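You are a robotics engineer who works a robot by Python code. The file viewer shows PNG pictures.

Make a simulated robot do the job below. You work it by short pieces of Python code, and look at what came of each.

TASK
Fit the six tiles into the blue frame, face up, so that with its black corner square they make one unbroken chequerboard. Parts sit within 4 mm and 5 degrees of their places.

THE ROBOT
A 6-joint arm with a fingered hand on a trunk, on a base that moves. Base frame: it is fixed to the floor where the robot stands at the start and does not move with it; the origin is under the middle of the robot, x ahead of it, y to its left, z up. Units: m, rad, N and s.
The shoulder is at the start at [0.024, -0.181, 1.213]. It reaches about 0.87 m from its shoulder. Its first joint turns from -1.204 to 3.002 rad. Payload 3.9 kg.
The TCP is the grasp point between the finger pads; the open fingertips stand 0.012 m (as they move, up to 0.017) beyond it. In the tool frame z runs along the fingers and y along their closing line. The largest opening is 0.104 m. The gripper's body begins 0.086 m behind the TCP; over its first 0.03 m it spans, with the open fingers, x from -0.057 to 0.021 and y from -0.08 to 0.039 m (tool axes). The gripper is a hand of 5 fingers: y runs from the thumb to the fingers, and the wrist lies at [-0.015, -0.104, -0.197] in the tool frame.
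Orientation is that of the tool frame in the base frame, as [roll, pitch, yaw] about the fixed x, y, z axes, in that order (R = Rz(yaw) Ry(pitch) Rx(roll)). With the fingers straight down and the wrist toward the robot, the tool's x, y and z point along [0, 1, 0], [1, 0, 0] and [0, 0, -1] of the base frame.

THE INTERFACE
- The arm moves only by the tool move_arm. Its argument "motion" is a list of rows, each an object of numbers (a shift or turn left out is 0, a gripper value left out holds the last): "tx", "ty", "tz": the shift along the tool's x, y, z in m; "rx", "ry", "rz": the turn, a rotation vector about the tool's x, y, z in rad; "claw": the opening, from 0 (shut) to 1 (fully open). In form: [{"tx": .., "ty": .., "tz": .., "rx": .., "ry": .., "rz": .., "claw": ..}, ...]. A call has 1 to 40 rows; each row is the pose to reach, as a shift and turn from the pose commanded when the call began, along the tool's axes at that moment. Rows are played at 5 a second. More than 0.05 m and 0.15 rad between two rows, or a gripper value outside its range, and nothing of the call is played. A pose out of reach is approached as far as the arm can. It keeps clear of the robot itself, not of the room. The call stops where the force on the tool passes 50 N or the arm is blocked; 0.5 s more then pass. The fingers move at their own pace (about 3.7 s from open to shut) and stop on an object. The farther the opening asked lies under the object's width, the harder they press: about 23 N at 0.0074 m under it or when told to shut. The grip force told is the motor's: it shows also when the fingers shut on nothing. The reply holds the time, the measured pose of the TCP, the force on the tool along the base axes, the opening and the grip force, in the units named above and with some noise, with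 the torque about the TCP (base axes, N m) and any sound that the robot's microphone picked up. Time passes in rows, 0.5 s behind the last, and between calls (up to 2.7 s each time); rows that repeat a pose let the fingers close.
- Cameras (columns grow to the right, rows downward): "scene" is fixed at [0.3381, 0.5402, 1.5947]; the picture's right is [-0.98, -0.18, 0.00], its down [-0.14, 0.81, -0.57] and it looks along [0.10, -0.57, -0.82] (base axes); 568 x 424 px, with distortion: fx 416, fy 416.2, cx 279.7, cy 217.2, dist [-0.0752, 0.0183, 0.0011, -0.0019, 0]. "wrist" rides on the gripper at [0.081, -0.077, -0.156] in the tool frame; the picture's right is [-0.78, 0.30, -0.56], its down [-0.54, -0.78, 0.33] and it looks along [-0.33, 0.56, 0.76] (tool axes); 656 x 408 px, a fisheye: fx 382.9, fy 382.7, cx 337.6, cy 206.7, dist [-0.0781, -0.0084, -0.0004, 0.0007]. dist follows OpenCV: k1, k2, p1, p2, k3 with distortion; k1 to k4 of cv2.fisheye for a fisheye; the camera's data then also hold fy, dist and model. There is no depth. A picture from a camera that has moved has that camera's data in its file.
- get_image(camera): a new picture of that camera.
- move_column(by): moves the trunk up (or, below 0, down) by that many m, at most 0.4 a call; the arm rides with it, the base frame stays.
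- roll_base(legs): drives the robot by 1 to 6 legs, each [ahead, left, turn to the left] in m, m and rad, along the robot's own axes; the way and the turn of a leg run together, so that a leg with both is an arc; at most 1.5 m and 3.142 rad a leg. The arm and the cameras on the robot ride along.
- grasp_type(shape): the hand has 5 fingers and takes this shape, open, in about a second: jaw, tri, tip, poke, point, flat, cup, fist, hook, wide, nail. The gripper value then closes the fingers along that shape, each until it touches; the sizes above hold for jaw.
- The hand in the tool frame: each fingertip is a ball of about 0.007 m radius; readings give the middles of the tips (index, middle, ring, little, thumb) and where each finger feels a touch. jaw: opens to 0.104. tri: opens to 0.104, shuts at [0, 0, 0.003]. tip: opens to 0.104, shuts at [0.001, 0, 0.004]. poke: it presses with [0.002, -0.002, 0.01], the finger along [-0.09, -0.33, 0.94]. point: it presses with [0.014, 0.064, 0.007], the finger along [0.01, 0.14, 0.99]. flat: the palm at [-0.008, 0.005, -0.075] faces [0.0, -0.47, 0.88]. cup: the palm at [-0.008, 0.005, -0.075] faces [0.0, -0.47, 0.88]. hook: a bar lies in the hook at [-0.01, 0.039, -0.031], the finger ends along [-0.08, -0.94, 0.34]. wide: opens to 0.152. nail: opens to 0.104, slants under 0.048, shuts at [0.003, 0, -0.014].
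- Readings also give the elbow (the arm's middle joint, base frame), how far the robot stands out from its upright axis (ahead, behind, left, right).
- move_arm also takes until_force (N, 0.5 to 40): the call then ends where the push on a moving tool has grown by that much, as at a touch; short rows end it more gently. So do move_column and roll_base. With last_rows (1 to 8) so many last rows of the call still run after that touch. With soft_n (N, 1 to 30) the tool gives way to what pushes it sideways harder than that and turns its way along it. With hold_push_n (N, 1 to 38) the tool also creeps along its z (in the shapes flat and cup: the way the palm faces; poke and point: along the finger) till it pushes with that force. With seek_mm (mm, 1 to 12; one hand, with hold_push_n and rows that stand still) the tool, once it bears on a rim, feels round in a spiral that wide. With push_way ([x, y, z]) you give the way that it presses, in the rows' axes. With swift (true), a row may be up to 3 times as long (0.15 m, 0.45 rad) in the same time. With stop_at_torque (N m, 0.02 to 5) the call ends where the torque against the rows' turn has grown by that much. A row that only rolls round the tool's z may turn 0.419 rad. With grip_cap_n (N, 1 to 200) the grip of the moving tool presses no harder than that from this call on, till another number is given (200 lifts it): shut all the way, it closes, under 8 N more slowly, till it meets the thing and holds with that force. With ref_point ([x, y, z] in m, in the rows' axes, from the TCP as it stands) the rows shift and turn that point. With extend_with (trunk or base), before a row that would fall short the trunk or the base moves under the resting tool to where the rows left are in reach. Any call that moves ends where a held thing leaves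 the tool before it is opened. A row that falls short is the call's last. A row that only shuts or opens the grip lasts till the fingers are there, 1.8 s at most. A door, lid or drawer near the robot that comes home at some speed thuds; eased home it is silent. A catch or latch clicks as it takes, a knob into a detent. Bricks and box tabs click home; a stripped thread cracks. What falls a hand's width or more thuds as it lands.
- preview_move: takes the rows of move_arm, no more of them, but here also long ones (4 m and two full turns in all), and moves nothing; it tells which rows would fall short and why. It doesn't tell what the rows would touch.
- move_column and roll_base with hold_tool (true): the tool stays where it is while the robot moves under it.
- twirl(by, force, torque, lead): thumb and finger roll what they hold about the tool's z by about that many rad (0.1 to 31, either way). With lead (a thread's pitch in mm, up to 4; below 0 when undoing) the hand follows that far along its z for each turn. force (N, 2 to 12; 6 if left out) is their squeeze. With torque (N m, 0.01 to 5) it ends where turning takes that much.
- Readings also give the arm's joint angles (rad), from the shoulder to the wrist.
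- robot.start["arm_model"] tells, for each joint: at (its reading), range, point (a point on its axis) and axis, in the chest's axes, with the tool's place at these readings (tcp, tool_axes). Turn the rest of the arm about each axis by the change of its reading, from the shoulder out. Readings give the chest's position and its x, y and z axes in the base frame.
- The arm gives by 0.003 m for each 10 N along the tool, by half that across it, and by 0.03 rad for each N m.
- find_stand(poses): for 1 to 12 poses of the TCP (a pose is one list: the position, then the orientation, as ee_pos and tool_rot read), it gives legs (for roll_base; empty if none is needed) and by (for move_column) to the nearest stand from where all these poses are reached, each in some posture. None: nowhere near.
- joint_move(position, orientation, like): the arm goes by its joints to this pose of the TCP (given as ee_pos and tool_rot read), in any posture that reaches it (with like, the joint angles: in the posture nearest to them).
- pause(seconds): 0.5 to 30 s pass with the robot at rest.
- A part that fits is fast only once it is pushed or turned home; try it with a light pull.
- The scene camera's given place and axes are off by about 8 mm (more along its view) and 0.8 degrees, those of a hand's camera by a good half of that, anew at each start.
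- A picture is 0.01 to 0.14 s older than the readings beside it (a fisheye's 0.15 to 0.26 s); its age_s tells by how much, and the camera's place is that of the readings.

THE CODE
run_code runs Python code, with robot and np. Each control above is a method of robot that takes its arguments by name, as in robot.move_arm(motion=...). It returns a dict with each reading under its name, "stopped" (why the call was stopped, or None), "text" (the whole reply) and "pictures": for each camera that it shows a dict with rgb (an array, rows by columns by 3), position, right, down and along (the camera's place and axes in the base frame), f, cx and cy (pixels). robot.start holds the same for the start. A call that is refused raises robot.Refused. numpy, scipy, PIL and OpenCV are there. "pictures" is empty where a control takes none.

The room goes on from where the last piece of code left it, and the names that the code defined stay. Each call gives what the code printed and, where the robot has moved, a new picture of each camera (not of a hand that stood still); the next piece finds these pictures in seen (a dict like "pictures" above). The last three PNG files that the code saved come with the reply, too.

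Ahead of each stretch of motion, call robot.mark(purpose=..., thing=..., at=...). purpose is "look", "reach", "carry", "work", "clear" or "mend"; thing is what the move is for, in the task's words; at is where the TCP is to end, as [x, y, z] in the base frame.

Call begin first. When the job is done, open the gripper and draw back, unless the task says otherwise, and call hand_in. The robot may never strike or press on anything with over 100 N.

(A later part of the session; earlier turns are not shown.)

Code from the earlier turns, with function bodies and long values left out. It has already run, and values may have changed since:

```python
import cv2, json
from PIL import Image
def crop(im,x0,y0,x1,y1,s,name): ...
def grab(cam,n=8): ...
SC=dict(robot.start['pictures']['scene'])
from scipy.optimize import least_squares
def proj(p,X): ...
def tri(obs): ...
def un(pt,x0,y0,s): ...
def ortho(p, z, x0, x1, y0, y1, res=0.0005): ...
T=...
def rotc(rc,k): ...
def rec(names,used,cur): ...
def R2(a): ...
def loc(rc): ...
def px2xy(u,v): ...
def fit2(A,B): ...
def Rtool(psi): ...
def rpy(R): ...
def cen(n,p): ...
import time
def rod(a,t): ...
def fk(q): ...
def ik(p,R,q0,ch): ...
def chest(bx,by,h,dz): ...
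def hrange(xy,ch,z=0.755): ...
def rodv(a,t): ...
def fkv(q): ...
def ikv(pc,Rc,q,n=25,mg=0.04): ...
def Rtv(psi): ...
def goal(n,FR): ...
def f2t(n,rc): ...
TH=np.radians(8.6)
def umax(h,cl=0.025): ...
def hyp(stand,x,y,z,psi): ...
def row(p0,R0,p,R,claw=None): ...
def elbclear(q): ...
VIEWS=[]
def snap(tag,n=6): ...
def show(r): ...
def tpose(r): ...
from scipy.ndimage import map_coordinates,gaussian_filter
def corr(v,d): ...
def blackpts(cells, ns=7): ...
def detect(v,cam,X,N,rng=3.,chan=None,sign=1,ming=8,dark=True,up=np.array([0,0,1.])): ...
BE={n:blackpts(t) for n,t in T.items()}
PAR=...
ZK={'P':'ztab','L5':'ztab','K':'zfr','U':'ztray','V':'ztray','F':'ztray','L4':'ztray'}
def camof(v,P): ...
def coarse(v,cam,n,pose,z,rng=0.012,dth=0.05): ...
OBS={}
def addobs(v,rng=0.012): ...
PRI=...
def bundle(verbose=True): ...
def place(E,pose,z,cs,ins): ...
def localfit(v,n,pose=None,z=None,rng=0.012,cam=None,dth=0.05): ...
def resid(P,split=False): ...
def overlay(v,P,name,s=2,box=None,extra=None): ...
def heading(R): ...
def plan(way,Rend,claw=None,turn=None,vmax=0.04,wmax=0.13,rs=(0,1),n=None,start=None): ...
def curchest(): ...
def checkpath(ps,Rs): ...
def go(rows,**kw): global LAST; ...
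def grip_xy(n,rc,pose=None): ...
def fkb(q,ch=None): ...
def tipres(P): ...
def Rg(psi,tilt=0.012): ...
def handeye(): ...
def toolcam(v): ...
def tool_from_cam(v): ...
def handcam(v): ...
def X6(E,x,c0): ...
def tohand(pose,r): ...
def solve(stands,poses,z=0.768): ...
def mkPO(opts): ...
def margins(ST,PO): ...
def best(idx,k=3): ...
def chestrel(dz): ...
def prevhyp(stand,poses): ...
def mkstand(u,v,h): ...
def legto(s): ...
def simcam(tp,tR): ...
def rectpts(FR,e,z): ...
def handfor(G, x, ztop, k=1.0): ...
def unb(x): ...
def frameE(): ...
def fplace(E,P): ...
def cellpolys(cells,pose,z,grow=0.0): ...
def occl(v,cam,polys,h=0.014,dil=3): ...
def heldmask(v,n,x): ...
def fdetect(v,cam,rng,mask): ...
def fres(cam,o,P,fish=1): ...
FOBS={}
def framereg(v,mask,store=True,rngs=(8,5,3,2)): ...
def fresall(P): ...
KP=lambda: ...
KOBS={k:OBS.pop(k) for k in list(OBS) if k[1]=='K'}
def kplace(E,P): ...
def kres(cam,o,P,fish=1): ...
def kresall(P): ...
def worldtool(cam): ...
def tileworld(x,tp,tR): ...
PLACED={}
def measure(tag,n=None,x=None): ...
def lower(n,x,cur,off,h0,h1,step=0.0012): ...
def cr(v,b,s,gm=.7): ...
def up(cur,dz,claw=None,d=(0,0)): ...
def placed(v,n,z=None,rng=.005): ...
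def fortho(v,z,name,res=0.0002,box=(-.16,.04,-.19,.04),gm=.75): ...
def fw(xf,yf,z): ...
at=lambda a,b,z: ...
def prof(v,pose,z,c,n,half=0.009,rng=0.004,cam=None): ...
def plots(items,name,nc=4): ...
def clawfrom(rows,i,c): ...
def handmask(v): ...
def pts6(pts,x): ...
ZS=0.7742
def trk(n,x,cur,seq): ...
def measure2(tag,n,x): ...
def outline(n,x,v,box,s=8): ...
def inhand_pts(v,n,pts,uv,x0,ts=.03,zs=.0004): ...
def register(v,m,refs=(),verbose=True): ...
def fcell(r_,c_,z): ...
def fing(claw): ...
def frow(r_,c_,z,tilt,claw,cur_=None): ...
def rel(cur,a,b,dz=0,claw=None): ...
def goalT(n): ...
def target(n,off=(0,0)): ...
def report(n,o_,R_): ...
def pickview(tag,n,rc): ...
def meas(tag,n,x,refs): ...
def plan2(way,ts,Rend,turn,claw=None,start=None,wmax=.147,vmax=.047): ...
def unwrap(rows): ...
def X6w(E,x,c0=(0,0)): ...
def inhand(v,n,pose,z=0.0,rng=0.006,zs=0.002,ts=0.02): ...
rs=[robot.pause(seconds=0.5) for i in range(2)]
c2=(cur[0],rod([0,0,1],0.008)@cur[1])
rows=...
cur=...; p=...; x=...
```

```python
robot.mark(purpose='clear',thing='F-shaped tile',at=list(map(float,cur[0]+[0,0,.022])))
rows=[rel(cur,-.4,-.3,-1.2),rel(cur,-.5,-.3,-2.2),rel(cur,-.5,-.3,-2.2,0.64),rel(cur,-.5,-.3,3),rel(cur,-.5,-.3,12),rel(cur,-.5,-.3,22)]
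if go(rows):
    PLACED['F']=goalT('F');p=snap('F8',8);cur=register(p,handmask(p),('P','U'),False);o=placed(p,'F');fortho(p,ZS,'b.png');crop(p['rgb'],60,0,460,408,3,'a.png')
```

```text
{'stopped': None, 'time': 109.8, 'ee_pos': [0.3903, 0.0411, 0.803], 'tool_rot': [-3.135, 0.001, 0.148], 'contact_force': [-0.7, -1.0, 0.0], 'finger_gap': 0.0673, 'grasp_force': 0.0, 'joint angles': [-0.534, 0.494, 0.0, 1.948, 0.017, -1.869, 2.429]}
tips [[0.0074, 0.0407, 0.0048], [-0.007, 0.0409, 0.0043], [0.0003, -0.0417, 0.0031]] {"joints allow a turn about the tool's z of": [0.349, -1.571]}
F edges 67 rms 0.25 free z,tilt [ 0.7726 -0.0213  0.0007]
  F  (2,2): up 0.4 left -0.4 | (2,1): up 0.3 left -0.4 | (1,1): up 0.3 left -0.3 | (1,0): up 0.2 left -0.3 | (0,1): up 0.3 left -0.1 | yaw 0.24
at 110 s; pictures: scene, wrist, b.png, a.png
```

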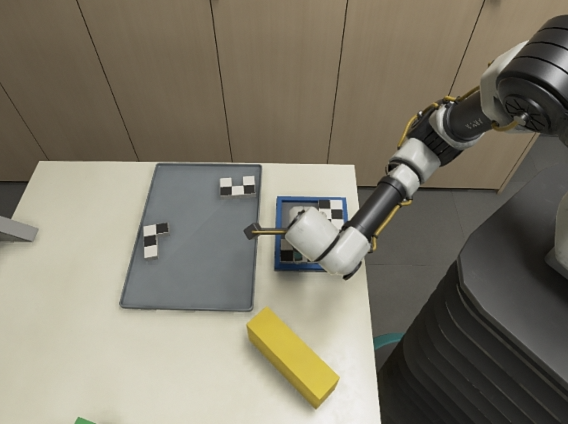

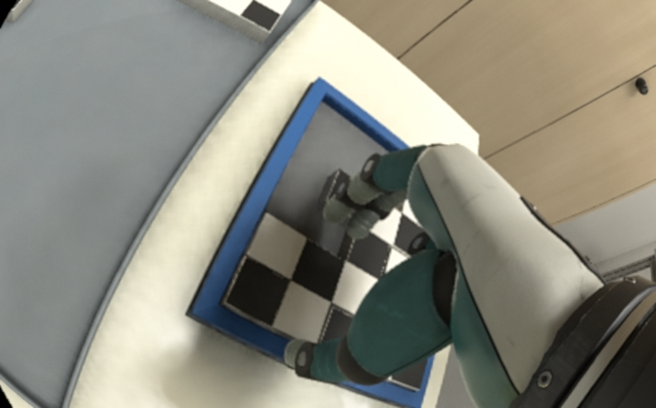

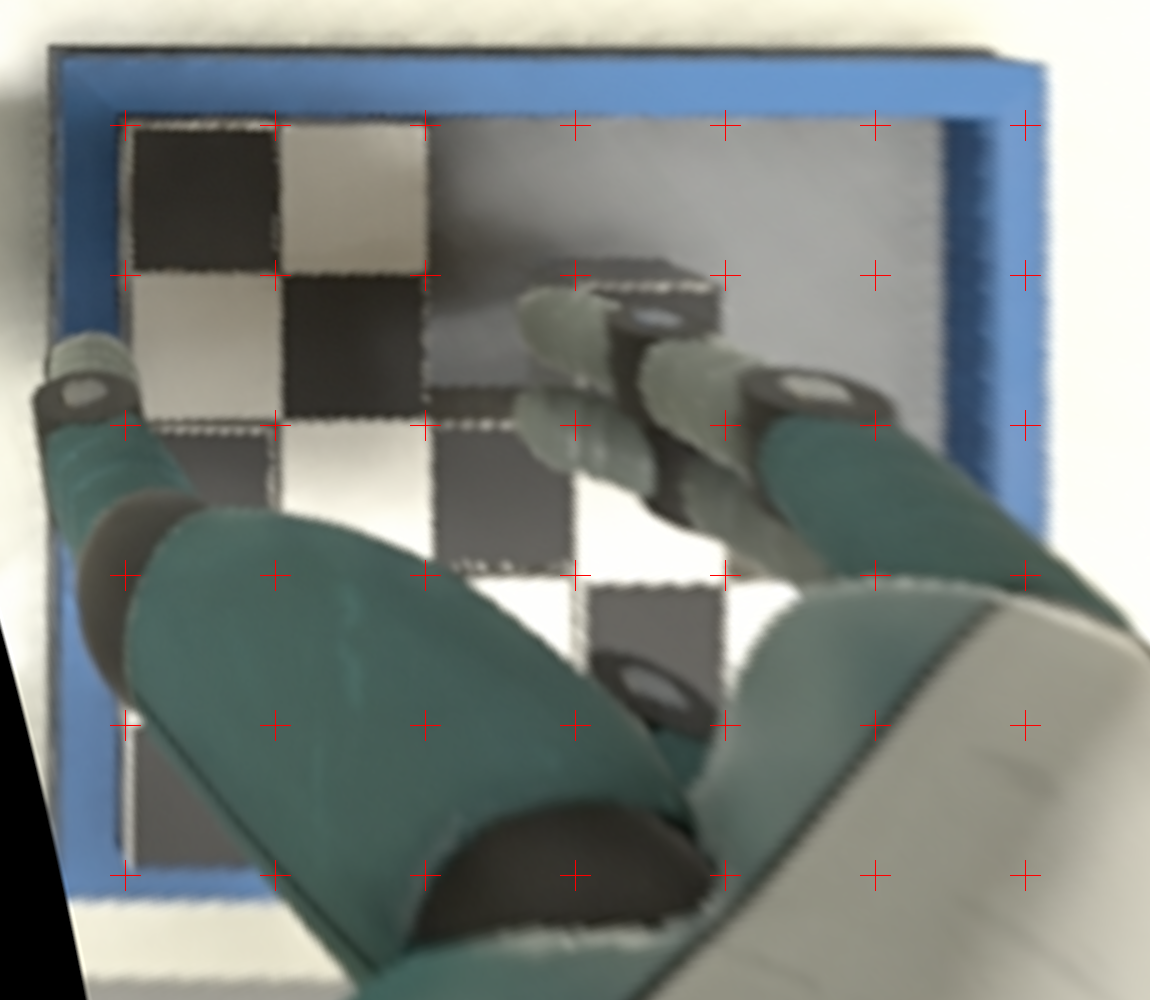

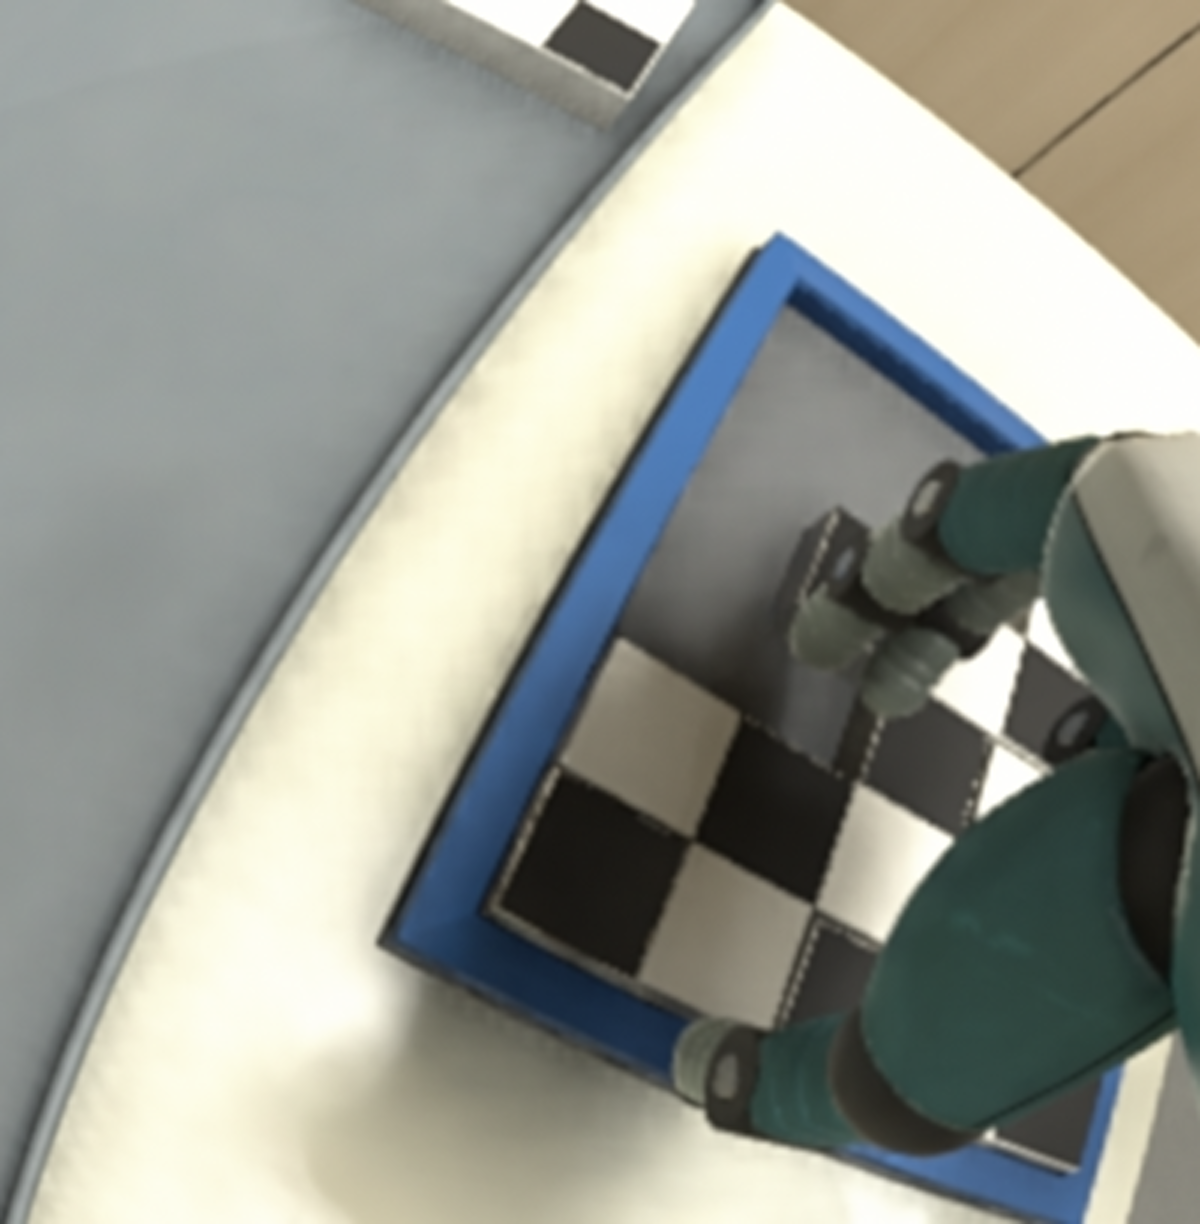

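```python
PLACED['F']=o['pose'].copy()
VD={v['tag']:v for v in VIEWS}
import copy;PARB=copy.deepcopy(PAR)
PAR['Vp']=PLACED['V'].copy();PAR['Lp']=PLACED['L5'].copy();PAR['Fp']=PLACED['F'].copy()
def addref(tag,n,key,zk):
    v=VD[tag];w=dict(v);w['m']=v.get('m2',None)
    if w['m'] is None: w['m']=handmask(v)
    w['g']=gaussian_filter(v['rgb'].mean(2),.5);cam=camof(v,PAR)
    X,N=place(BE[n],PAR[key],PAR[zk][0],.03,PAR['ins']);d,nn,ok=detect(w,cam,X,N,2.5)
    if ok.sum()>8: OBS[tag,n]=dict(v=v,n=n,E=BE[n][ok],d=d[ok],nn=nn[ok],key=key,zk=zk)
for t_ in ['P11','L5','L6','L8','L9','L10','L12','V4','V7','F5','F6','F7','F8']: addref(t_,'P','Pq','zs');addref(t_,'U','U','ztray')
for t_ in ['V5','V6','V1','V2']: addref(t_,'U','U','ztray')
for t_ in ['V1','V2']: addref(t_,'L4','L4','ztray')
for t_ in ['V7','F8']: addref(t_,'V','Vp','zs')
addref('V7','L5','Lp','zs');addref('F8','F','Fp','zs')
for t_ in ['F1','F2']:
    v=VD[t_];cam=camof(v,PAR);FOBS[t_]=(v,fdetect(v,cam,2.5,handmask(v)|occl(v,cam,cellpolys([(0,0),(2,0),(3,0)],PAR['FR'],ZS),.008)))
    d,nn,ok=detect(v,cam,*kplace(BE['K'],PAR),2.5);KOBS[t_,'K']=dict(v=v,E=BE['K'][ok],d=d[ok],nn=nn[ok])
for t_ in ['L7','L11','F4']: FOBS.pop(t_,None);KOBS.pop((t_,'K'),None)
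# per-edge offsets: side x type x (facing / averted)
PAR['eo']=np.zeros(4);PRI['eo']=(0,.0006);PAR['eb']=np.zeros(6);PRI['eb']=(0,.6)
BT={1:0,.3:1,-.5:2,0:3,-.2:4}
def fres(cam,o,P,fish=1):
    E=o[0];X,N=fplace(E,P);ty=E[:,4].astype(int);X=X+N*P['eo'][ty][:,None]
    b=o[3];k=np.select([ty==3,b==1,b==.3,b==-.5,b==0],[5,0,1,2,3],4)
    return ((proj(cam,X)-o[1])*o[2]).sum(1)+b*P['bias'][fish]+fish*P['eb'][k]
def fclean(v,o,cam):
    X,N=fplace(o[0],PAR);vw=cam['position']-X;out=(vw*N).sum(1)/vw[:,2];ty=o[0][:,4]
    ok=~((ty==1)&(np.abs(out)<.08))&~((ty==2)&(out>-.25))&~((ty==0)&(np.abs(out)<.05));return [a[ok] for a in o]
for t_,(v,o_) in list(FOBS.items()):
    if t_!='scene': FOBS[t_]=(v,[a[::2] for a in fclean(v,o_,camof(v,PAR))])
used={k[0] for k in resid(PAR,True)}
for k in list(PAR):
    if k[0]=='v' and k[1:] not in used: PAR.pop(k)
def bundle(verbose=True,it=4):
    keys=list(PAR);sz=np.cumsum([0]+[len(PAR[k]) for k in keys]);up_=lambda x:{k:x[sz[i]:sz[i+1]] for i,k in enumerate(keys)}
    x0=np.concatenate([PAR[k] for k in keys])
    s=least_squares(lambda x:np.r_[resid(up_(x)),(x-x0)*2],x0,x_scale='jac',max_nfev=it);PAR.update(up_(s.x))
    sd=up_(np.sqrt(np.diag(np.linalg.inv(s.jac.T@s.jac))));print(s.cost)
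    if verbose:
        for k in keys: print(k,PAR[k].round(4),'+-',sd[k].round(4) if k[0]!='v' else '')
t=time.time();bundle(it=6);print(time.time()-t)
print({k:round(float(np.sqrt(np.mean(r**2))),2) for k,r in resid(PAR,True).items() if len(r) and np.sqrt(np.mean(r**2))>.28})
```

```text
343.88328873477394
he [ 0.004  -0.0042 -0.0032 -0.0088 -0.0027  0.0066] +- [0.0004 0.0003 0.0004 0.001  0.0009 0.0012]
scene [-0.0049 -0.0036  0.007   0.0091  0.0031  0.0068] +- [0.0018 0.0016 0.0011 0.0016 0.0018 0.0012]
cs [0.03] +- [0.]
ins [ 0.0011 -0.0001] +- [0. 0.]
bias [-0.1568 -0.446 ] +- [0.0279 0.0479]
ztab [0.766] +- [0.0003]
ztray [0.7694] +- [0.0004]
zfr [0.7717] +- [0.0004]
K [0.4114 0.0612 0.1499] +- [0.5 0.5 0.5]
V [ 0.7103 -0.0429  0.3287] +- [0.0004 0.0005 0.0021]
U [ 0.595  -0.1047  0.2656] +- [0.0004 0.0004 0.0022]
L4 [0.7237 0.0982 0.38  ] +- [0.0004 0.0005 0.0026]
F [0.5711 0.1914 0.2662] +- [0.0003 0.0003 0.0022]
L5 [0.6609 0.3683 0.3385] +- [0.0005 0.0005 0.0024]
P [ 0.8899  0.0262 -0.0388] +- [0.0005 0.0006 0.0025]
vstart [ 0.0005 -0.0008  0.      0.0009  0.0004  0.0006] +- 
vturn [-0.     -0.0001 -0.0009  0.0003 -0.0006 -0.0007] +- 
vlow [-0.0007  0.0001  0.001  -0.0004 -0.0009 -0.0001] +- 
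vP1 [-0.0005  0.001   0.0001 -0.0011  0.0003 -0.0004] +- 
vP2 [ 0.0001 -0.0002 -0.0004 -0.0002  0.0007 -0.0006] +- 
FR [0.4113 0.058  0.1455] +- [0.0003 0.0004 0.0015]
fd [0.0007 0.0128 0.7648 0.7555] +- [0.0004 0.0006 0.0004 0.0005]
vP7 [ 0.0001 -0.0008  0.0007  0.0001  0.0001 -0.0002] +- 
kd [0.0007 0.0005 0.0003] +- [0.     0.0001 0.0001]
vP8 [-0.0003  0.0007 -0.001   0.0003  0.0024 -0.0024] +- 
vP9 [-0.     -0.0006 -0.0007  0.0001 -0.0006 -0.0002] +- 
vP10 [-0.0011  0.0001 -0.0002 -0.0015 -0.0008  0.0013] +- 
Pp [0.3565 0.0197 4.868 ] +- [0.0004 0.0004 0.0029]
zs [0.7718] +- [0.0004]
vP11 [ 0.0006 -0.0006  0.0008 -0.0011  0.0006  0.0014] +- 
vL1 [-0.0008 -0.0003 -0.0001  0.0006 -0.0009 -0.0005] +- 
vL2 [-0.0001 -0.0003 -0.0008  0.0004  0.0002  0.    ] +- 
vL5 [-0.0005  0.      0.0002 -0.0011 -0.0007 -0.0013] +- 
Pq [0.356  0.0203 4.8582] +- [0.0003 0.0004 0.0016]
vL6 [ 0.      0.0002  0.0002 -0.0001 -0.0003 -0.0015] +- 
vL8 [ 0.0013 -0.     -0.0002  0.0012  0.0003  0.0001] +- 
vL9 [-0.0016  0.0001 -0.002  -0.0002 -0.0006 -0.0008] +- 
vL10 [-0.0001 -0.0001  0.0003 -0.0017 -0.0007 -0.0009] +- 
vL12 [-0.0001  0.001   0.0008 -0.0007  0.0022  0.0009] +- 
vV1 [ 0.0005  0.0004  0.0005  0.0005 -0.0015 -0.0004] +- 
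vV2 [-0.0007  0.0003  0.0008 -0.0008 -0.0008  0.0005] +- 
vV4 [ 0.0021  0.0005 -0.0008  0.0005  0.0011  0.    ] +- 
vV5 [-0.0003 -0.0018 -0.0007  0.0006  0.0015 -0.0003] +- 
vV6 [-0.0005 -0.0002  0.0001  0.0012 -0.0015 -0.0008] +- 
vV7 [ 0.0004  0.0001  0.0022  0.0008 -0.0016  0.0017] +- 
vF1 [ 0.0008 -0.0001 -0.0008 -0.001   0.0006  0.0015] +- 
vF2 [ 0.0006  0.0005  0.001   0.0011 -0.0003 -0.002 ] +- 
vF5 [ 0.0008 -0.0002 -0.0008  0.0003  0.0015  0.0014] +- 
vF6 [-0.      0.0002 -0.0005  0.0005 -0.0004  0.0001] +- 
vF7 [ 0.0006 -0.0006  0.0002 -0.0003  0.0004  0.0018] +- 
vF8 [-0.0009  0.0014  0.0007  0.0002  0.      0.0022] +- 
Vp [ 0.4023 -0.0948  4.8564] +- [0.0004 0.0004 0.0022]
Lp [ 0.3442 -0.102   4.8644] +- [0.0005 0.0005 0.0064]
Fp [ 0.3618 -0.0103  3.2903] +- [0.0004 0.0004 0.0037]
eo [ 0.0004 -0.0004 -0.0005  0.0005] +- [0.0004 0.0004 0.0004 0.0004]
eb [-0.1764  0.3471  0.0619 -0.3446 -0.8428 -0.178 ] +- [0.1898 0.1871 0.2804 0.2057 0.2352 0.2546]
13.22216248512268
{('scene', 'U'): 0.29, ('scene', 'F'): 0.29, ('F1', 'F'): 0.28, ('F2', 'F'): 0.28, ('V7', 'P'): 0.56, ('F1', 'frame'): 0.3, ('F2', 'frame'): 0.49, ('scene', 'K'): 0.29, ('L12', 'K'): 0.34, ('V4', 'K'): 0.39, ('F8', 'K'): 1.01}
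at 110 s; pictures: none, as the robot has not moved
```

```python
ZS=PAR['zs'][0];ZW=PAR['fd'][2];OFF=PAR['kd'][1:].copy()
PLACED.update(P=PAR['Pq'].copy(),V=PAR['Vp'].copy(),L5=PAR['Lp'].copy(),F=PAR['Fp'].copy())
for n in PLACED: report(n,np.r_[PLACED[n][:2],.7703],rod([0,0,1],PLACED[n][2]))
TB=np.zeros(2)
for t_,n,x0 in [('P9','P',[.0143,.035,.002,.001]),('V5','V',[.0591,.0266,.0096,.0016]),('V6','V',[.0585,.0277,.0277,.0015]),('F5','F',[.0457,-.0367,-1.575,0]),('F6','F',[.0455,-.037,-1.5812,0]),('F7','F',[.0463,-.0363,-1.5613,0])]:
    v=VD[t_];xx=inhand(v,n,np.array(x0[:3]),x0[3],ts=.04,zs=.003);c_=worldtool(camof(v,PAR));print(c_[0].round(4));report(n,*tileworld(xx,*c_))
for t_,n in [('P2','P'),('V2','V'),('F2','F'),('F1','F')]:
    v=VD[t_];c_=worldtool(camof(v,PAR));xx=inhand(v,n,tohand(PAR[n],v['r']),PAR[ZK[n]][0]-c_[0][2],ts=.04,zs=.003);o_,R_=tileworld(xx,*c_);print('   z err',(o_+R_@np.r_[np.mean([loc(k) for k in T[n]],0),0])[2]-PAR[ZK[n]][0],R_[2].round(4))
```

```text
P  (2,0): up -0.7 left 0.5 | (3,0): up -0.7 left 0.5 | (4,0): up -0.7 left 0.4 | (3,1): up -0.7 left 0.5 | (4,1): up -0.7 left 0.4 | yaw 0.02
  L5  (4,5): up -0.0 left 0.9 | (4,4): up -0.2 left 0.9 | (4,3): up -0.4 left 0.9 | (4,2): up -0.6 left 0.9 | (3,2): up -0.6 left 1.1 | yaw 0.37
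  V  (3,5): up -1.6 left -0.1 | (3,4): up -1.6 left -0.1 | (3,3): up -1.5 left -0.1 | (2,3): up -1.5 left -0.2 | (1,3): up -1.5 left -0.2 | yaw -0.09
  F  (2,2): up 0.6 left -0.7 | (2,1): up 0.5 left -0.7 | (1,1): up 0.5 left -0.6 | (1,0): up 0.4 left -0.6 | (0,1): up 0.5 left -0.5 | yaw 0.19
P9 in hand [ 0.0143  0.0348  0.0025  0.0009 -0.0244  0.0108 -0.3694  0.4298] +- [0.0003 0.0002 0.0019 0.0005 0.0069 0.0083] 74 7 0.2
[0.3202 0.0297 0.7781]
  P  (2,0): up -0.3 left 1.1 h 8.2 | (3,0): up -0.3 left 0.6 h 7.4 | (4,0): up -0.3 left 0.0 h 6.6 | (3,1): up 0.3 left 0.6 h 7.3 | (4,1): up 0.3 left 0.0 h 6.5 | yaw 1.09
V5 in hand [ 0.06    0.0255  0.0045 -0.0005  0.0299  0.0141 -0.3561  0.4175] +- [0.0004 0.0004 0.0033 0.0006 0.0089 0.0051] 56 8 0.16
[ 0.374  -0.039   0.7725]
  V  (3,5): up 3.3 left -0.8 h 0.0 | (3,4): up 3.5 left -0.8 h 0.3 | (3,3): up 3.7 left -0.8 h 0.7 | (2,3): up 3.7 left -1.0 h 0.3 | (1,3): up 3.6 left -1.1 h -0.1 | yaw -0.32
V6 in hand [ 0.0593  0.0268  0.0243 -0.0002  0.0395  0.0034 -0.3847  0.4277] +- [0.0004 0.0005 0.0037 0.0006 0.0089 0.0056] 57 3 0.15
[ 0.3689 -0.0395  0.7712]
  V  (3,5): up -0.4 left -1.0 h -0.7 | (3,4): up -0.8 left -1.0 h -0.7 | (3,3): up -1.2 left -1.0 h -0.7 | (2,3): up -1.2 left -0.6 h -0.8 | (1,3): up -1.2 left -0.2 h -0.9 | yaw 0.83
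F5 in hand [ 0.046  -0.0373 -1.5775 -0.0026 -0.0022 -0.0055 -0.4209  0.3823] +- [0.0003 0.0004 0.0031 0.0007 0.007  0.0045] 52 19 0.21
[0.3915 0.04   0.7938]
  F  (2,2): up 0.0 left -1.2 h 19.5 | (2,1): up 0.2 left -1.2 h 19.5 | (1,1): up 0.2 left -1.4 h 19.5 | (1,0): up 0.3 left -1.4 h 19.5 | (0,1): up 0.2 left -1.5 h 19.5 | yaw -0.28
F6 in hand [ 0.0457 -0.0375 -1.5833 -0.0022  0.0168 -0.005  -0.4323  0.4457] +- [0.0003 0.0004 0.003  0.0007 0.0065 0.0043] 49 24 0.21
[0.3907 0.0412 0.7869]
  F  (2,2): up -0.7 left 0.4 h 12.2 | (2,1): up -0.4 left 0.4 h 12.3 | (1,1): up -0.4 left 0.0 h 12.8 | (1,0): up -0.1 left 0.0 h 12.8 | (0,1): up -0.4 left -0.3 h 13.3 | yaw -0.64
F7 in hand [ 0.0465 -0.0368 -1.5636 -0.0027  0.0178 -0.0007 -0.4689  0.4701] +- [0.0003 0.0003 0.0023 0.0006 0.0056 0.0038] 50 36 0.18
[0.3909 0.0403 0.7829]
  F  (2,2): up -0.1 left -1.4 h 7.6 | (2,1): up -0.3 left -1.4 h 7.7 | (1,1): up -0.3 left -1.2 h 8.3 | (1,0): up -0.6 left -1.2 h 8.4 | (0,1): up -0.3 left -0.9 h 8.8 | yaw 0.47
P2 in hand [ 0.0136  0.0366  0.001   0.0049  0.0162  0.0123 -0.3298  0.3701] +- [0.0002 0.0002 0.0016 0.0004 0.005  0.0048] 91 12 0.19
   z err 0.00019570813191582825 [-0.0003  0.0147  0.9999]
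V2 in hand [ 0.0614  0.0254 -0.0021  0.0011  0.0099  0.0195 -0.4262  0.414 ] +- [0.0003 0.0003 0.0027 0.0005 0.0067 0.0039] 65 33 0.22
   z err 0.00022350493606493327 [0.0027 0.0082 1.    ]
F2 in hand [ 0.0463 -0.0353 -1.5754 -0.0001 -0.0109 -0.0058 -0.3739  0.4339] +- [0.0002 0.0002 0.002  0.0004 0.004  0.0039] 56 63 0.22
   z err -0.0004472129607077102 [0.0076 0.0075 0.9999]
F1 in hand [ 0.0424 -0.0335 -1.5721 -0.0297 -0.0032  0.0128 -0.3823  0.53  ] +- [0.0002 0.0002 0.0016 0.0005 0.0039 0.0043] 81 72 0.21
   z err -0.0005465949045548868 [0.0041 0.0052 1.    ]
at 110 s; pictures: none, as the robot has not moved
```

```python
C=lambda t_:camof(VD[t_],PAR)
print(tri([(C('F1'),un((358,129),130,100,3)),(C('low'),un((258,522),0,0,2)),(C('turn'),un((244,597),0,0,2))]))
def tortho(v,pose,z,box,res=.00015):
    xs=np.arange(box[1],box[0],-res);ys=np.arange(box[3],box[2],-res);XX,YY=np.meshgrid(xs,ys,indexing='ij')
    xy=np.c_[XX.ravel(),YY.ravel()]@R2(pose[2]).T+pose[:2];uv=proj(camof(v,PAR),np.c_[xy,np.full(len(xy),z)]).astype(np.float32)
    im=np.ascontiguousarray(np.clip(cv2.remap(np.asarray(v['rgb'],np.float32),uv[:,0].reshape(XX.shape),uv[:,1].reshape(XX.shape),cv2.INTER_CUBIC),0,255).astype(np.uint8))
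    for a in np.arange(.015,.05,.005):
        for b in (.015,-.015,-.03,-.045,-.075): cv2.drawMarker(im,(int((box[3]-b)/res),int((box[1]-a)/res)),(255,0,0),cv2.MARKER_CROSS,8,1)
    return im
Image.fromarray(np.vstack([tortho(v,PAR['L4'],.7615,(-.02,.055,-.09,.03)) for v in (VD['V1'],SC)])).save('a.png')
crop(VD['V2']['rgb'],160,0,340,120,6,'b.png')
FR=PAR['FR'];opts=[('L4',(.9,5),-90),('U',(0,3),0)];PO=mkPO(opts)
for s in [(0.005,0.13,40),(0.005,0.115,40),(0.003,0.10,40)]:
    S=mkstand(*s);print(s,margins(S[None],PO).round(2),solve(S[None],PO,.78)[1].round(2))
    print(prevhyp(S,[(0.45,-0.05,0.81,-1.2),(*PO[0,:2],0.80,PO[0,2]),(*PO[0,:2],0.768,PO[0,2])])[:100],prevhyp(S,[(*PO[1,:2],0.775,PO[1,2]),(0.5,-0.0,0.81,0),(.55,-.05,.81,1.4),(*PO[2,:2],0.80,PO[2,2]),(*PO[2,:2],0.768,PO[2,2]),(*PO[2,:2],0.80,PO[2,2]),(*PO[3,:2],0.80,PO[3,2]),(*PO[3,:2],0.78,PO[3,2])])[:200])
```

```text
(array([0.46704552, 0.19492243, 0.75895532]), [array([0.9, 0.6]), array([-0.3,  1.6]), array([-0.5, -0.7])])
(0.005, 0.13, 40) [[0.39 0.22 0.31 0.19]] [[[ 0.36  0.61  0.79  0.57 -0.63  0.05]
  [-0.59  0.53  1.87  0.05 -1.74  2.46]
  [-0.05  1.    0.74  1.86 -1.32 -1.98]
  [-0.89  0.65  1.87 -0.36 -0.69  1.54]]]
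every row is in reach would fall short: row 3, 4, 5, 6, 7, 8 (row 3: the arm can't take that pose from this posture; short by 0.035 m and 0.681 rad; another posture of the arm reaches the last pose; with extend_with the ro
(0.005, 0.115, 40) [[0.4  0.18 0.42 0.25]] [[[ 0.37  0.59  0.79  0.52 -0.64  0.08]
  [-0.55  0.48  1.86 -0.   -1.78  2.43]
  [-0.1   1.01  0.84  1.88 -1.27 -1.92]
  [-0.85  0.59  1.89 -0.34 -0.73  1.45]]]
every row is in reach would fall short: row 4, 5, 6, 7, 8 (row 4: joint 4 at its end (1 is at the shoulder); short by 0.057 m and 5.149 rad; another posture of the arm reaches the last pose; with extend_with the robot look
(0.003, 0.1, 40) [[0.38 0.15 0.42 0.3 ]] [[[ 0.4   0.56  0.78  0.48 -0.64  0.09]
  [-0.5   0.43  1.85 -0.05 -1.8   2.4 ]
  [-0.12  1.01  0.9   1.87 -1.24 -1.87]
  [-0.8   0.54  1.9  -0.32 -0.77  1.37]]]
every row is in reach would fall short: row 4, 5, 6, 7, 8 (row 4: joint 5, 6 at its end (1 is at the shoulder); short by 0.021 m and 1.92 rad; another posture of the arm reaches the last pose; with extend_with the robot lo
at 110 s; pictures: scene, wrist, a.png, b.png
```

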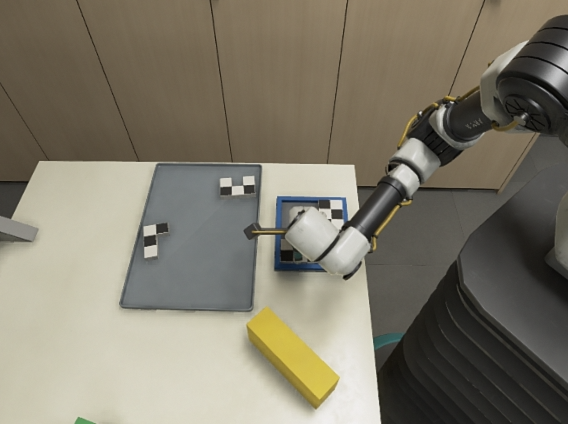

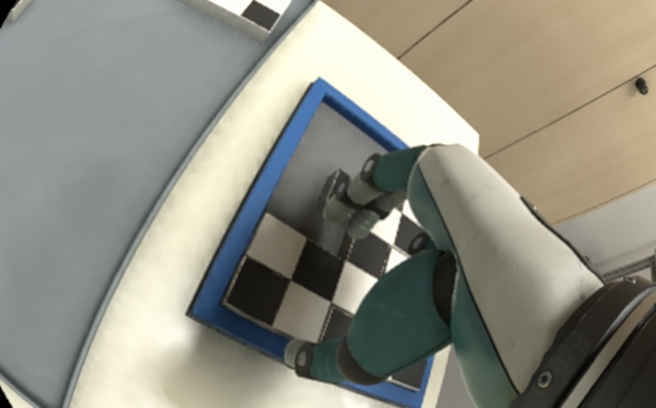

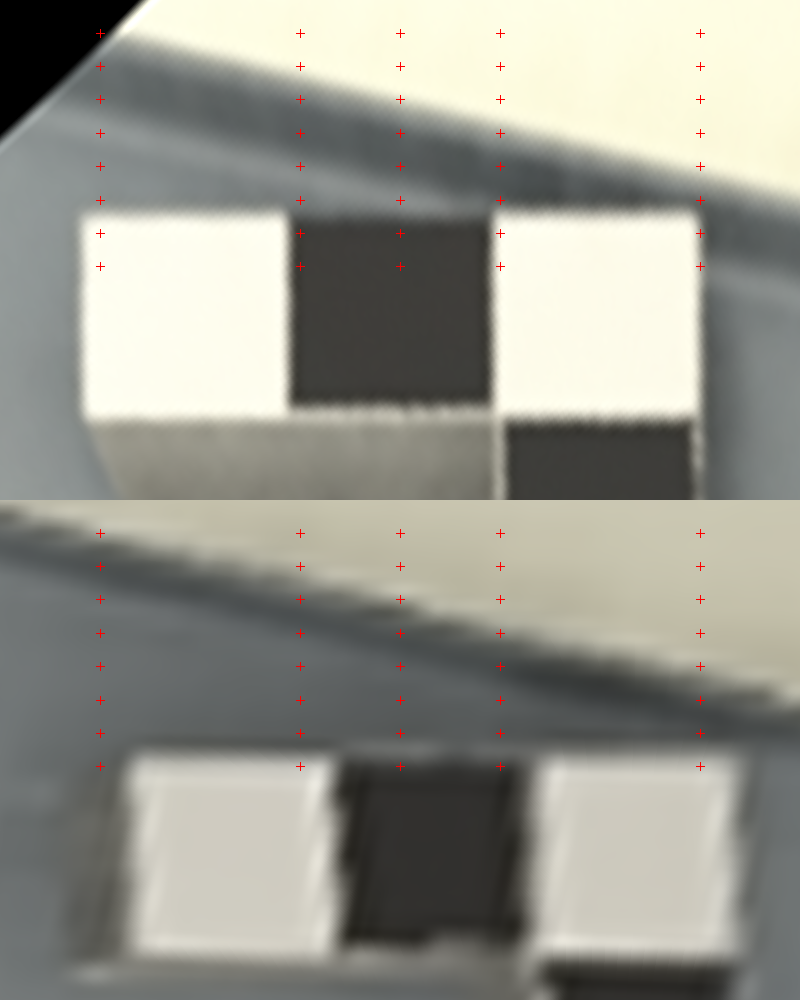

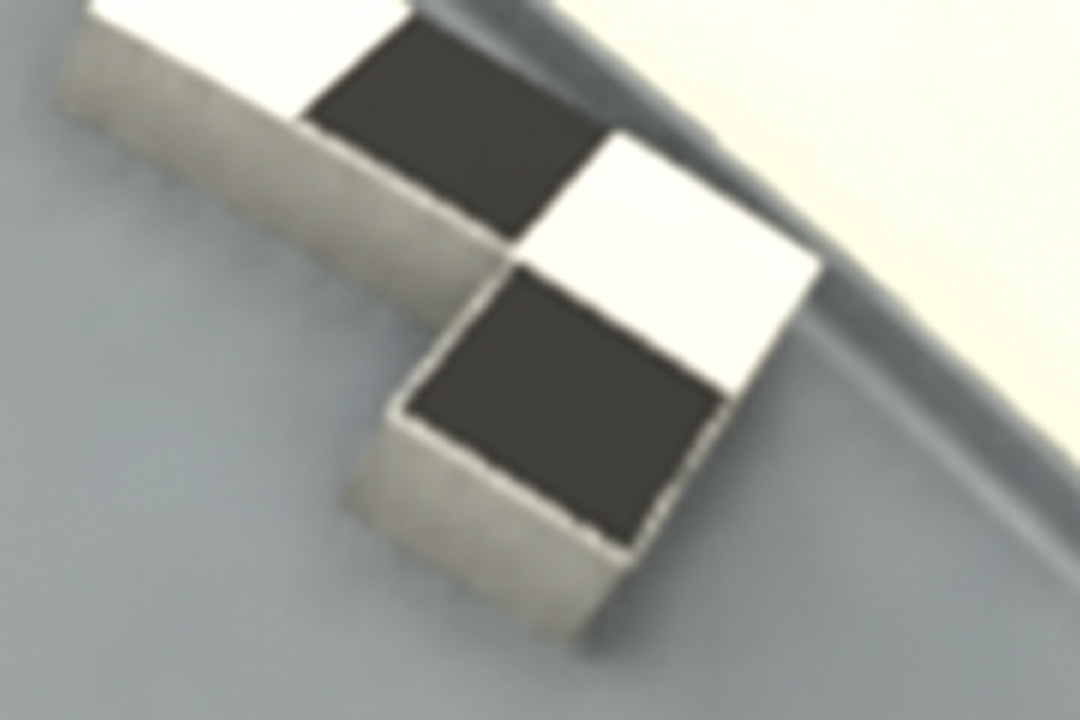

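```python
def chestat(S):
    cp,ca=chestrel(.115);Rz=rod([0,0,1],S[2]);return np.r_[S[:2],0]+Rz@cp[0],Rz@ca[0]
def simpath(ps,Rs,q,ch):
    out=[]
    for a,b in zip(ps,Rs): q,e=ik(a,b,q,ch);out.append(np.r_[q,e])
    out=np.array(out);print('min',out.min(0).round(2),'max',out.max(0).round(2),'end',out[-1].round(2));return q
for s in [(0.004,0.11,40),(0.004,0.10,38),(0.004,0.09,38)]:
    S=mkstand(*s);ch=chestat(S);q=solve(S[None],PO[1:2],.80)[1][0,0];print(s,margins(S[None],PO).round(2))
    st_=(np.r_[PO[1,:2],.80],Rg(PO[1,2]))
    rows,ps,Rs=plan2([[.50,-.09,.81],[.555,-.10,.81],[*PO[2,:2],.798]],[.28,.55,1],Rg(PO[2,2]),PO[2,2]-PO[1,2],None,st_);q=simpath(ps,Rs,q,ch)
    rows,ps,Rs=plan2([[.55,-.09,.81],[*PO[3,:2],.797]],[.4,1],Rg(PO[3,2]),PO[3,2]-PO[2,2],None,(ps[-1],Rs[-1]));q=simpath(ps,Rs,q,ch)
    print(prevhyp(S,[(*PO[1,:2],0.80,PO[1,2]),(*PO[1,:2],0.775,PO[1,2]),(.5,-.03,.8,-.5),(*PO[3,:2],0.80,PO[3,2]),(*PO[3,:2],0.775,PO[3,2])]))
```

```text
(0.004, 0.11, 40) [[0.39 0.17 0.42 0.27]]
min [-1.09  0.51  1.34 -2.83 -1.82  1.87  0.  ] max [-0.55  1.61  1.93 -0.   -0.13  2.97  0.4 ] end [-0.9   1.61  1.36 -2.83 -0.5   2.97  0.3 ]
min [-1.12  0.63  1.35 -2.83 -0.77  1.48  0.  ] max [-0.88  1.71  1.95 -0.33 -0.18  2.97  0.37] end [-0.88  0.63  1.95 -0.34 -0.77  1.48  0.  ]
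every row is in reach
(0.004, 0.1, 38) [[0.33 0.14 0.46 0.35]]
min [-0.88  0.43  0.98 -0.14 -1.85 -1.82  0.  ] max [-0.12  1.34  1.9   2.32 -0.04  2.3   0.  ] end [-0.12  1.03  0.98  1.87 -1.26 -1.82  0.  ]
min [-0.93  1.05  1.02  1.92 -1.2  -1.77  0.  ] max [-0.17  1.47  2.06  2.83  0.93 -0.82  0.11] end [-0.81  1.1   2.06  2.83  0.93 -1.53  0.11]
every row is in reach
(0.004, 0.09, 38) [[0.33 0.13 0.46 0.38]]
min [-0.85  0.39  1.03 -0.17 -1.86 -1.79  0.  ] max [-0.14  1.32  1.89  2.24 -0.08  2.28  0.  ] end [-0.14  1.03  1.03  1.87 -1.24 -1.79  0.  ]
min [-0.92  1.05  1.06  1.91 -1.18 -1.74  0.  ] max [-0.18  1.48  2.06  2.83  0.95 -0.94  0.12] end [-0.77  1.06  2.06  2.83  0.95 -1.58  0.12]
every row is in reach
at 110 s; pictures: scene, wrist
```

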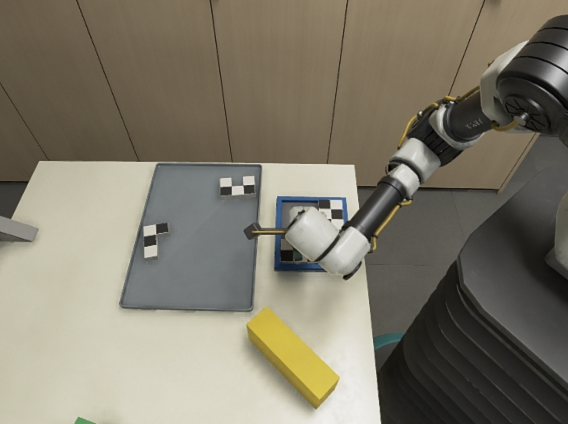

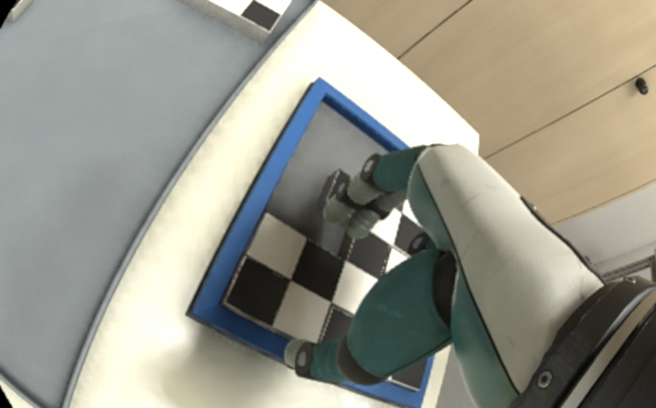

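```python
for s in [(0.005,0.11,37),(0.007,0.11,34)]:
    S=mkstand(*s);ch=chestat(S);Q_=solve(S[None],PO,.80)[1][0];print(s,margins(S[None],PO).round(2))
    for a,b in [(1,2),(2,3)]:
        print([(fkb(Q_[a]+(Q_[b]-Q_[a])*t,ch)[0].round(3).tolist(),round(np.degrees(heading(fkb(Q_[a]+(Q_[b]-Q_[a])*t,ch)[1])))) for t in (.25,.5,.75)])
    for yb in (-.06,-.03,0):
        q=Q_[1];st_=(np.r_[PO[1,:2],.80],Rg(PO[1,2]))
        rows,ps,Rs=plan2([[.50,yb-.01,.805],[.56,yb,.805],[*PO[2,:2],.798]],[.28,.55,1],Rg(PO[2,2]),PO[2,2]-PO[1,2],None,st_);q=simpath(ps,Rs,q,ch)
        rows,ps,Rs=plan2([[.56,yb,.802],[.52,yb+.02,.802],[*PO[3,:2],.797]],[.4,.7,1],Rg(PO[3,2]),PO[3,2]-PO[2,2],None,(ps[-1],Rs[-1]));q=simpath(ps,Rs,q,ch)
```

```text
(0.005, 0.11, 37) [[0.3  0.16 0.45 0.34]]
[([0.384, -0.099, 0.754], -43), ([0.396, -0.119, 0.756], 25), ([0.455, -0.127, 0.766], 83)]
[([0.502, -0.159, 0.746], 87), ([0.469, -0.16, 0.727], 54), ([0.448, -0.111, 0.74], 26)]
min [-0.69  0.44  0.94 -0.17 -1.83 -1.84  0.  ] max [-0.07  1.2   1.89  2.04 -0.24  2.29  0.  ] end [-0.07  1.01  0.94  1.84 -1.3  -1.84  0.  ]
min [-0.81  0.58  0.99 -0.29 -1.24 -1.79  0.  ] max [-0.12  1.16  1.95  2.   -0.27  1.33  0.  ] end [-0.81  0.58  1.95 -0.29 -0.79  1.33  0.  ]
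min [-0.6   0.42  0.94 -0.24 -1.83 -1.84  0.  ] max [-0.07  1.15  1.89  1.98 -0.34  2.29  0.  ] end [-0.07  1.01  0.94  1.84 -1.3  -1.84  0.  ]
min [-0.81  0.58  1.   -0.29 -1.23 -1.78  0.  ] max [-0.12  1.1   1.95  1.92 -0.41  1.33  0.  ] end [-0.81  0.58  1.95 -0.29 -0.79  1.33  0.  ]
min [-0.52  0.36  0.94 -0.31 -1.84 -1.84  0.  ] max [-0.07  1.11  1.89  1.95 -0.43  2.28  0.  ] end [-0.07  1.01  0.94  1.84 -1.3  -1.84  0.  ]
min [-0.81  0.58  1.01 -0.29 -1.23 -1.77  0.  ] max [-0.12  1.05  1.95  1.88 -0.52  1.33  0.  ] end [-0.81  0.58  1.95 -0.29 -0.79  1.33  0.  ]
(0.007, 0.11, 34) [[0.2  0.16 0.43 0.41]]
[([0.391, -0.095, 0.755], -42), ([0.406, -0.114, 0.755], 23), ([0.463, -0.124, 0.765], 82)]
[([0.507, -0.149, 0.746], 86), ([0.472, -0.146, 0.727], 55), ([0.448, -0.101, 0.74], 27)]
min [-0.57  0.38  0.93 -0.24 -1.83 -1.82  0.  ] max [ 0.04  1.1   1.86  1.87 -0.38  2.2   0.  ] end [ 0.04  0.96  0.93  1.71 -1.35 -1.82  0.  ]
min [-0.74  0.53  0.98 -0.25 -1.3  -1.76  0.  ] max [-0.01  1.07  1.96  1.83 -0.4   1.18  0.  ] end [-0.74  0.53  1.96 -0.25 -0.8   1.18  0.  ]
min [-0.48  0.36  0.93 -0.3  -1.83 -1.82  0.  ] max [ 0.04  1.06  1.86  1.83 -0.47  2.19  0.  ] end [ 0.04  0.96  0.93  1.71 -1.35 -1.82  0.  ]
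min [-0.74  0.53  0.99 -0.25 -1.3  -1.75  0.  ] max [-0.01  1.01  1.96  1.78 -0.52  1.18  0.  ] end [-0.74  0.53  1.96 -0.25 -0.8   1.18  0.  ]
min [-0.41  0.3   0.93 -0.37 -1.83 -1.82  0.  ] max [ 0.04  1.02  1.85  1.8  -0.56  2.19  0.  ] end [ 0.04  0.96  0.93  1.71 -1.35 -1.82  0.  ]
min [-0.74  0.53  1.   -0.25 -1.29 -1.74  0.  ] max [-0.01  0.97  1.96  1.75 -0.62  1.18  0.  ] end [-0.74  0.53  1.96 -0.25 -0.8   1.18  0.  ]
at 110 s; pictures: none, as the robot has not moved
```

```python
cur=worldtool(camof(p,PAR));g=grip_xy('L4',(.95,4.95));R=Rg(PAR['L4'][2],.015);print(g)
rows,ps,Rs=plan([[0.55,0.05,0.812],[g[0],g[1],0.803]],R,claw=0.39,start=cur,vmax=.045,wmax=.145);checkpath(ps,Rs);print(len(rows))
robot.mark(purpose='reach',thing='small L-shaped tile',at=[float(g[0]),float(g[1]),0.769])
if go(rows):
    p,cur,g=pickview('M1','L4',(.95,4.95))
    SCs=mkstand(0.006,0.11,35);LAST=robot.roll_base(legs=[legto(SCs)],hold_tool=True);show(LAST);print(np.array(LAST['robot x, y, heading'][:2])@R2(TH),np.degrees(LAST['robot x, y, heading'][2]-TH))
    p,cur,g=pickview('M2','L4',(.95,4.95))
```

```text
[0.73289962 0.07121551]
q min [-0.52  0.51  0.72  0.01 -1.84 -0.23  0.  ] max [ 0.284  0.845  1.917  0.971 -0.588  2.399  0.   ] end [ 0.28  0.81  0.72  0.97 -0.6  -0.23  0.  ]
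18
{'stopped': None, 'time': 114.5, 'ee_pos': [0.7319, 0.0723, 0.8059], 'tool_rot': [3.128, 0.002, 1.952], 'contact_force': [-0.1, 0.0, 0.0], 'finger_gap': 0.0401, 'grasp_force': 0.0, 'joint angles': [0.182, 0.833, 0.0, 0.864, 0.923, -0.613, -0.096]}
tips [[0.0076, 0.0272, 0.0041], [-0.0097, 0.0271, 0.0044], [0.0003, -0.0285, 0.0029]] {"joints allow a turn about the tool's z of": [1.222, 0.0]}
M1 56 0.22 [ 0.      0.0004  0.0029  0.0002  0.      0.0004 -0.0005  0.0003  0.0021] tool [0.7319 0.0725 0.8048] to grip (ahead,left) [ 0.0001 -0.0011] dyaw -0.0006
{'stopped': None, 'time': 117.9, 'ee_pos': [0.7312, 0.0744, 0.8058], 'tool_rot': [3.129, -0.005, 1.952], 'contact_force': [0.7, -0.2, 0.2], 'finger_gap': 0.0401, 'grasp_force': 0.0, 'joint angles': [0.391, 0.524, 0.0, 0.942, 0.421, -0.747, 0.115]}
tips [[0.0076, 0.0272, 0.0041], [-0.0097, 0.0271, 0.0044], [0.0003, -0.0285, 0.0029]] {}
[0.00751193 0.10718181] 35.17397554799489
M2 55 0.18 [ 0.0006 -0.0001  0.0001  0.0002  0.0004  0.0001 -0.0003  0.0002  0.0015] tool [0.7314 0.0742 0.8063] to grip (ahead,left) [-0.0002 -0.0025] dyaw 0.0023
at 118 s; pictures: scene, wrist, a.png
```

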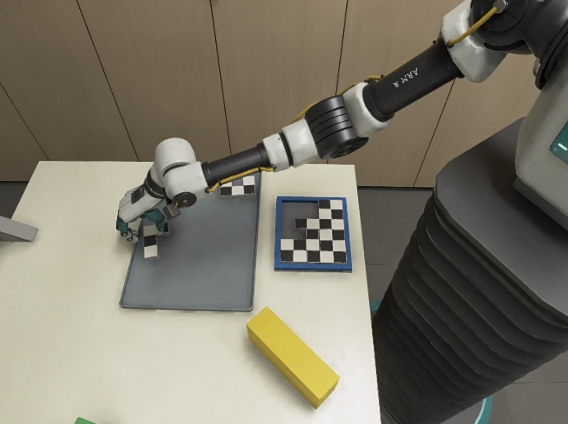

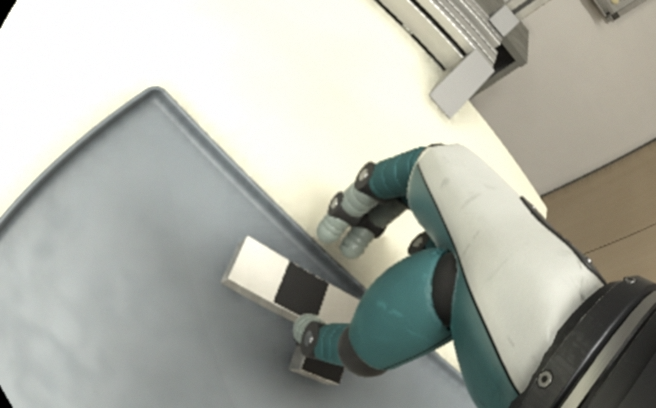

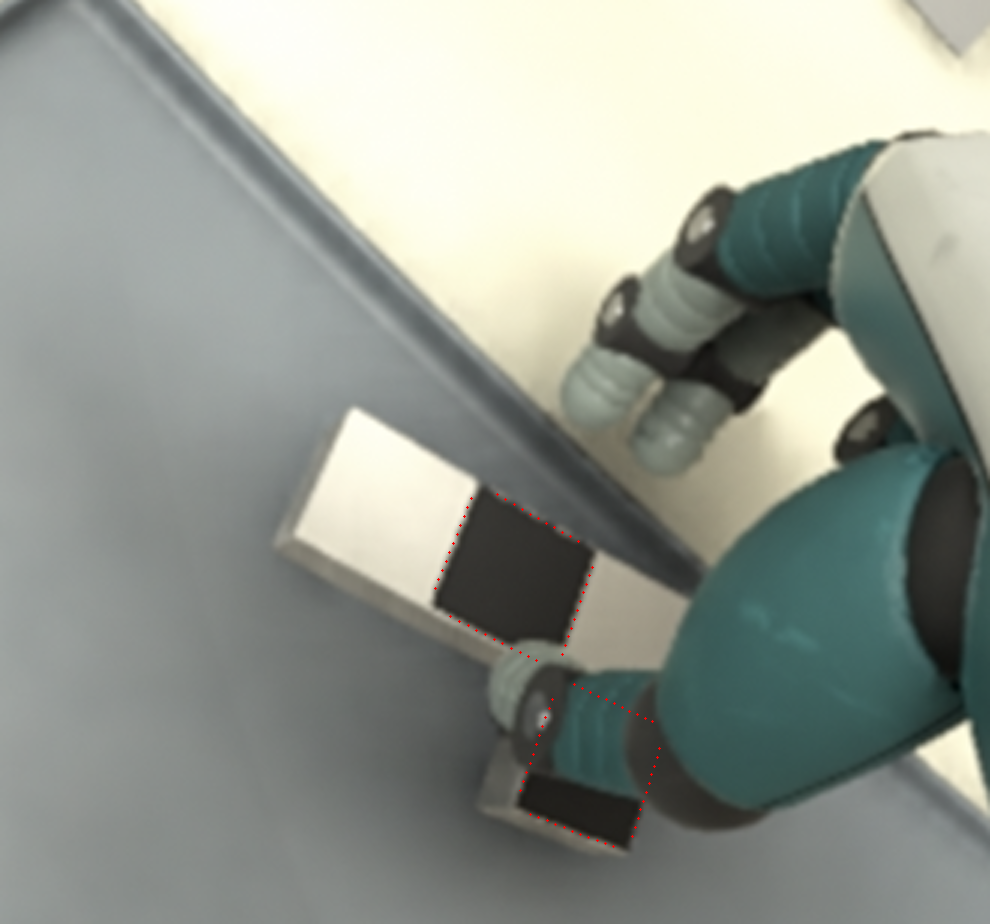

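```python
g=grip_xy('L4',(1.0,4.96));R=Rg(PAR['L4'][2],.015)
rows,ps,Rs=plan([[g[0],g[1],0.788],[g[0],g[1],0.7688]],R,start=cur,vmax=0.006)
if go(rows,until_force=3) and not LAST['stopped']:
    p,cur,g=pickview('M3','L4',(1.0,5));x=inhand(p,'L4',tohand(PAR['L4'],LAST),.7694-cur[0][2]);print(rpy(cur[1]))
    d=cur[1].T@(np.r_[g,.7686]-cur[0]);b={'ty':float(d[1]),'tz':float(d[2])};print(d)
    go([dict(b,claw=0.33),dict(b,claw=0.12),dict(b,claw=0.12)],grip_cap_n=8);p=snap('M4',8);x=inhand(p,'L4',x[:3],.0008);crop(p['rgb'],130,100,460,408,3,'a.png')
```

```text
{'stopped': None, 'time': 120.3, 'ee_pos': [0.7333, 0.0716, 0.7687], 'tool_rot': [3.124, -0.004, 1.953], 'contact_force': [-0.8, -0.4, 1.8], 'finger_gap': 0.0401, 'grasp_force': 0.2, 'joint angles': [0.489, 0.487, 0.0, 0.689, 0.461, -0.599, -0.014]}
tips [[0.0076, 0.0272, 0.0041], [-0.0088, 0.0258, 0.0043], [0.0003, -0.0285, 0.0029]] {'touch': [None, [-0.0094, 0.033, 0.0057], None, None, None], "joints allow a turn about the tool's z of": [0.873, -0.175]}
M3 42 0.17 [-0.0008  0.0011  0.0002 -0.0002 -0.0003 -0.      0.0006  0.0002 -0.0027] tool [0.7334 0.0706 0.7692] to grip (ahead,left) [0.0014 0.    ] dyaw -0.003
M3 in hand [ 0.0012  0.0301 -0.0018  0.0005 -0.0127  0.0227 -0.5837  0.3922] +- [0.0003 0.0002 0.0046 0.0005 0.0082 0.009 ] 40 37 0.13
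[ 3.12517581 -0.00550947  1.95476796]
[-0.00000102  0.00138812  0.00059315]
{'stopped': None, 'time': 122.1, 'ee_pos': [0.7345, 0.0712, 0.7681], 'tool_rot': [3.126, -0.004, 1.953], 'contact_force': [0.0, 0.1, 0.8], 'finger_gap': 0.0296, 'grasp_force': 8.3, 'joint angles': [0.497, 0.485, 0.0, 0.672, 0.461, -0.592, -0.019]}
tips [[0.0085, 0.0208, 0.0037], [-0.0084, 0.021, 0.004], [-0.0002, -0.0192, 0.0024]] {'mean force': [-0.17, -0.08, 0.25], 'touch': [[0.0081, 0.0162, 0.0033], [-0.0083, 0.0168, 0.0029], None, None, [-0.0001, -0.0128, 0.0024]], "joints allow a turn about the tool's z of": [0.873, -0.175]}
M4 in hand [ 0.0022  0.0299 -0.0305  0.0017 -0.0163  0.0188 -0.5538  0.4445] +- [0.0003 0.0002 0.0048 0.0004 0.0084 0.0082] 32 36 0.13
at 122 s; pictures: scene, wrist, a.png
```

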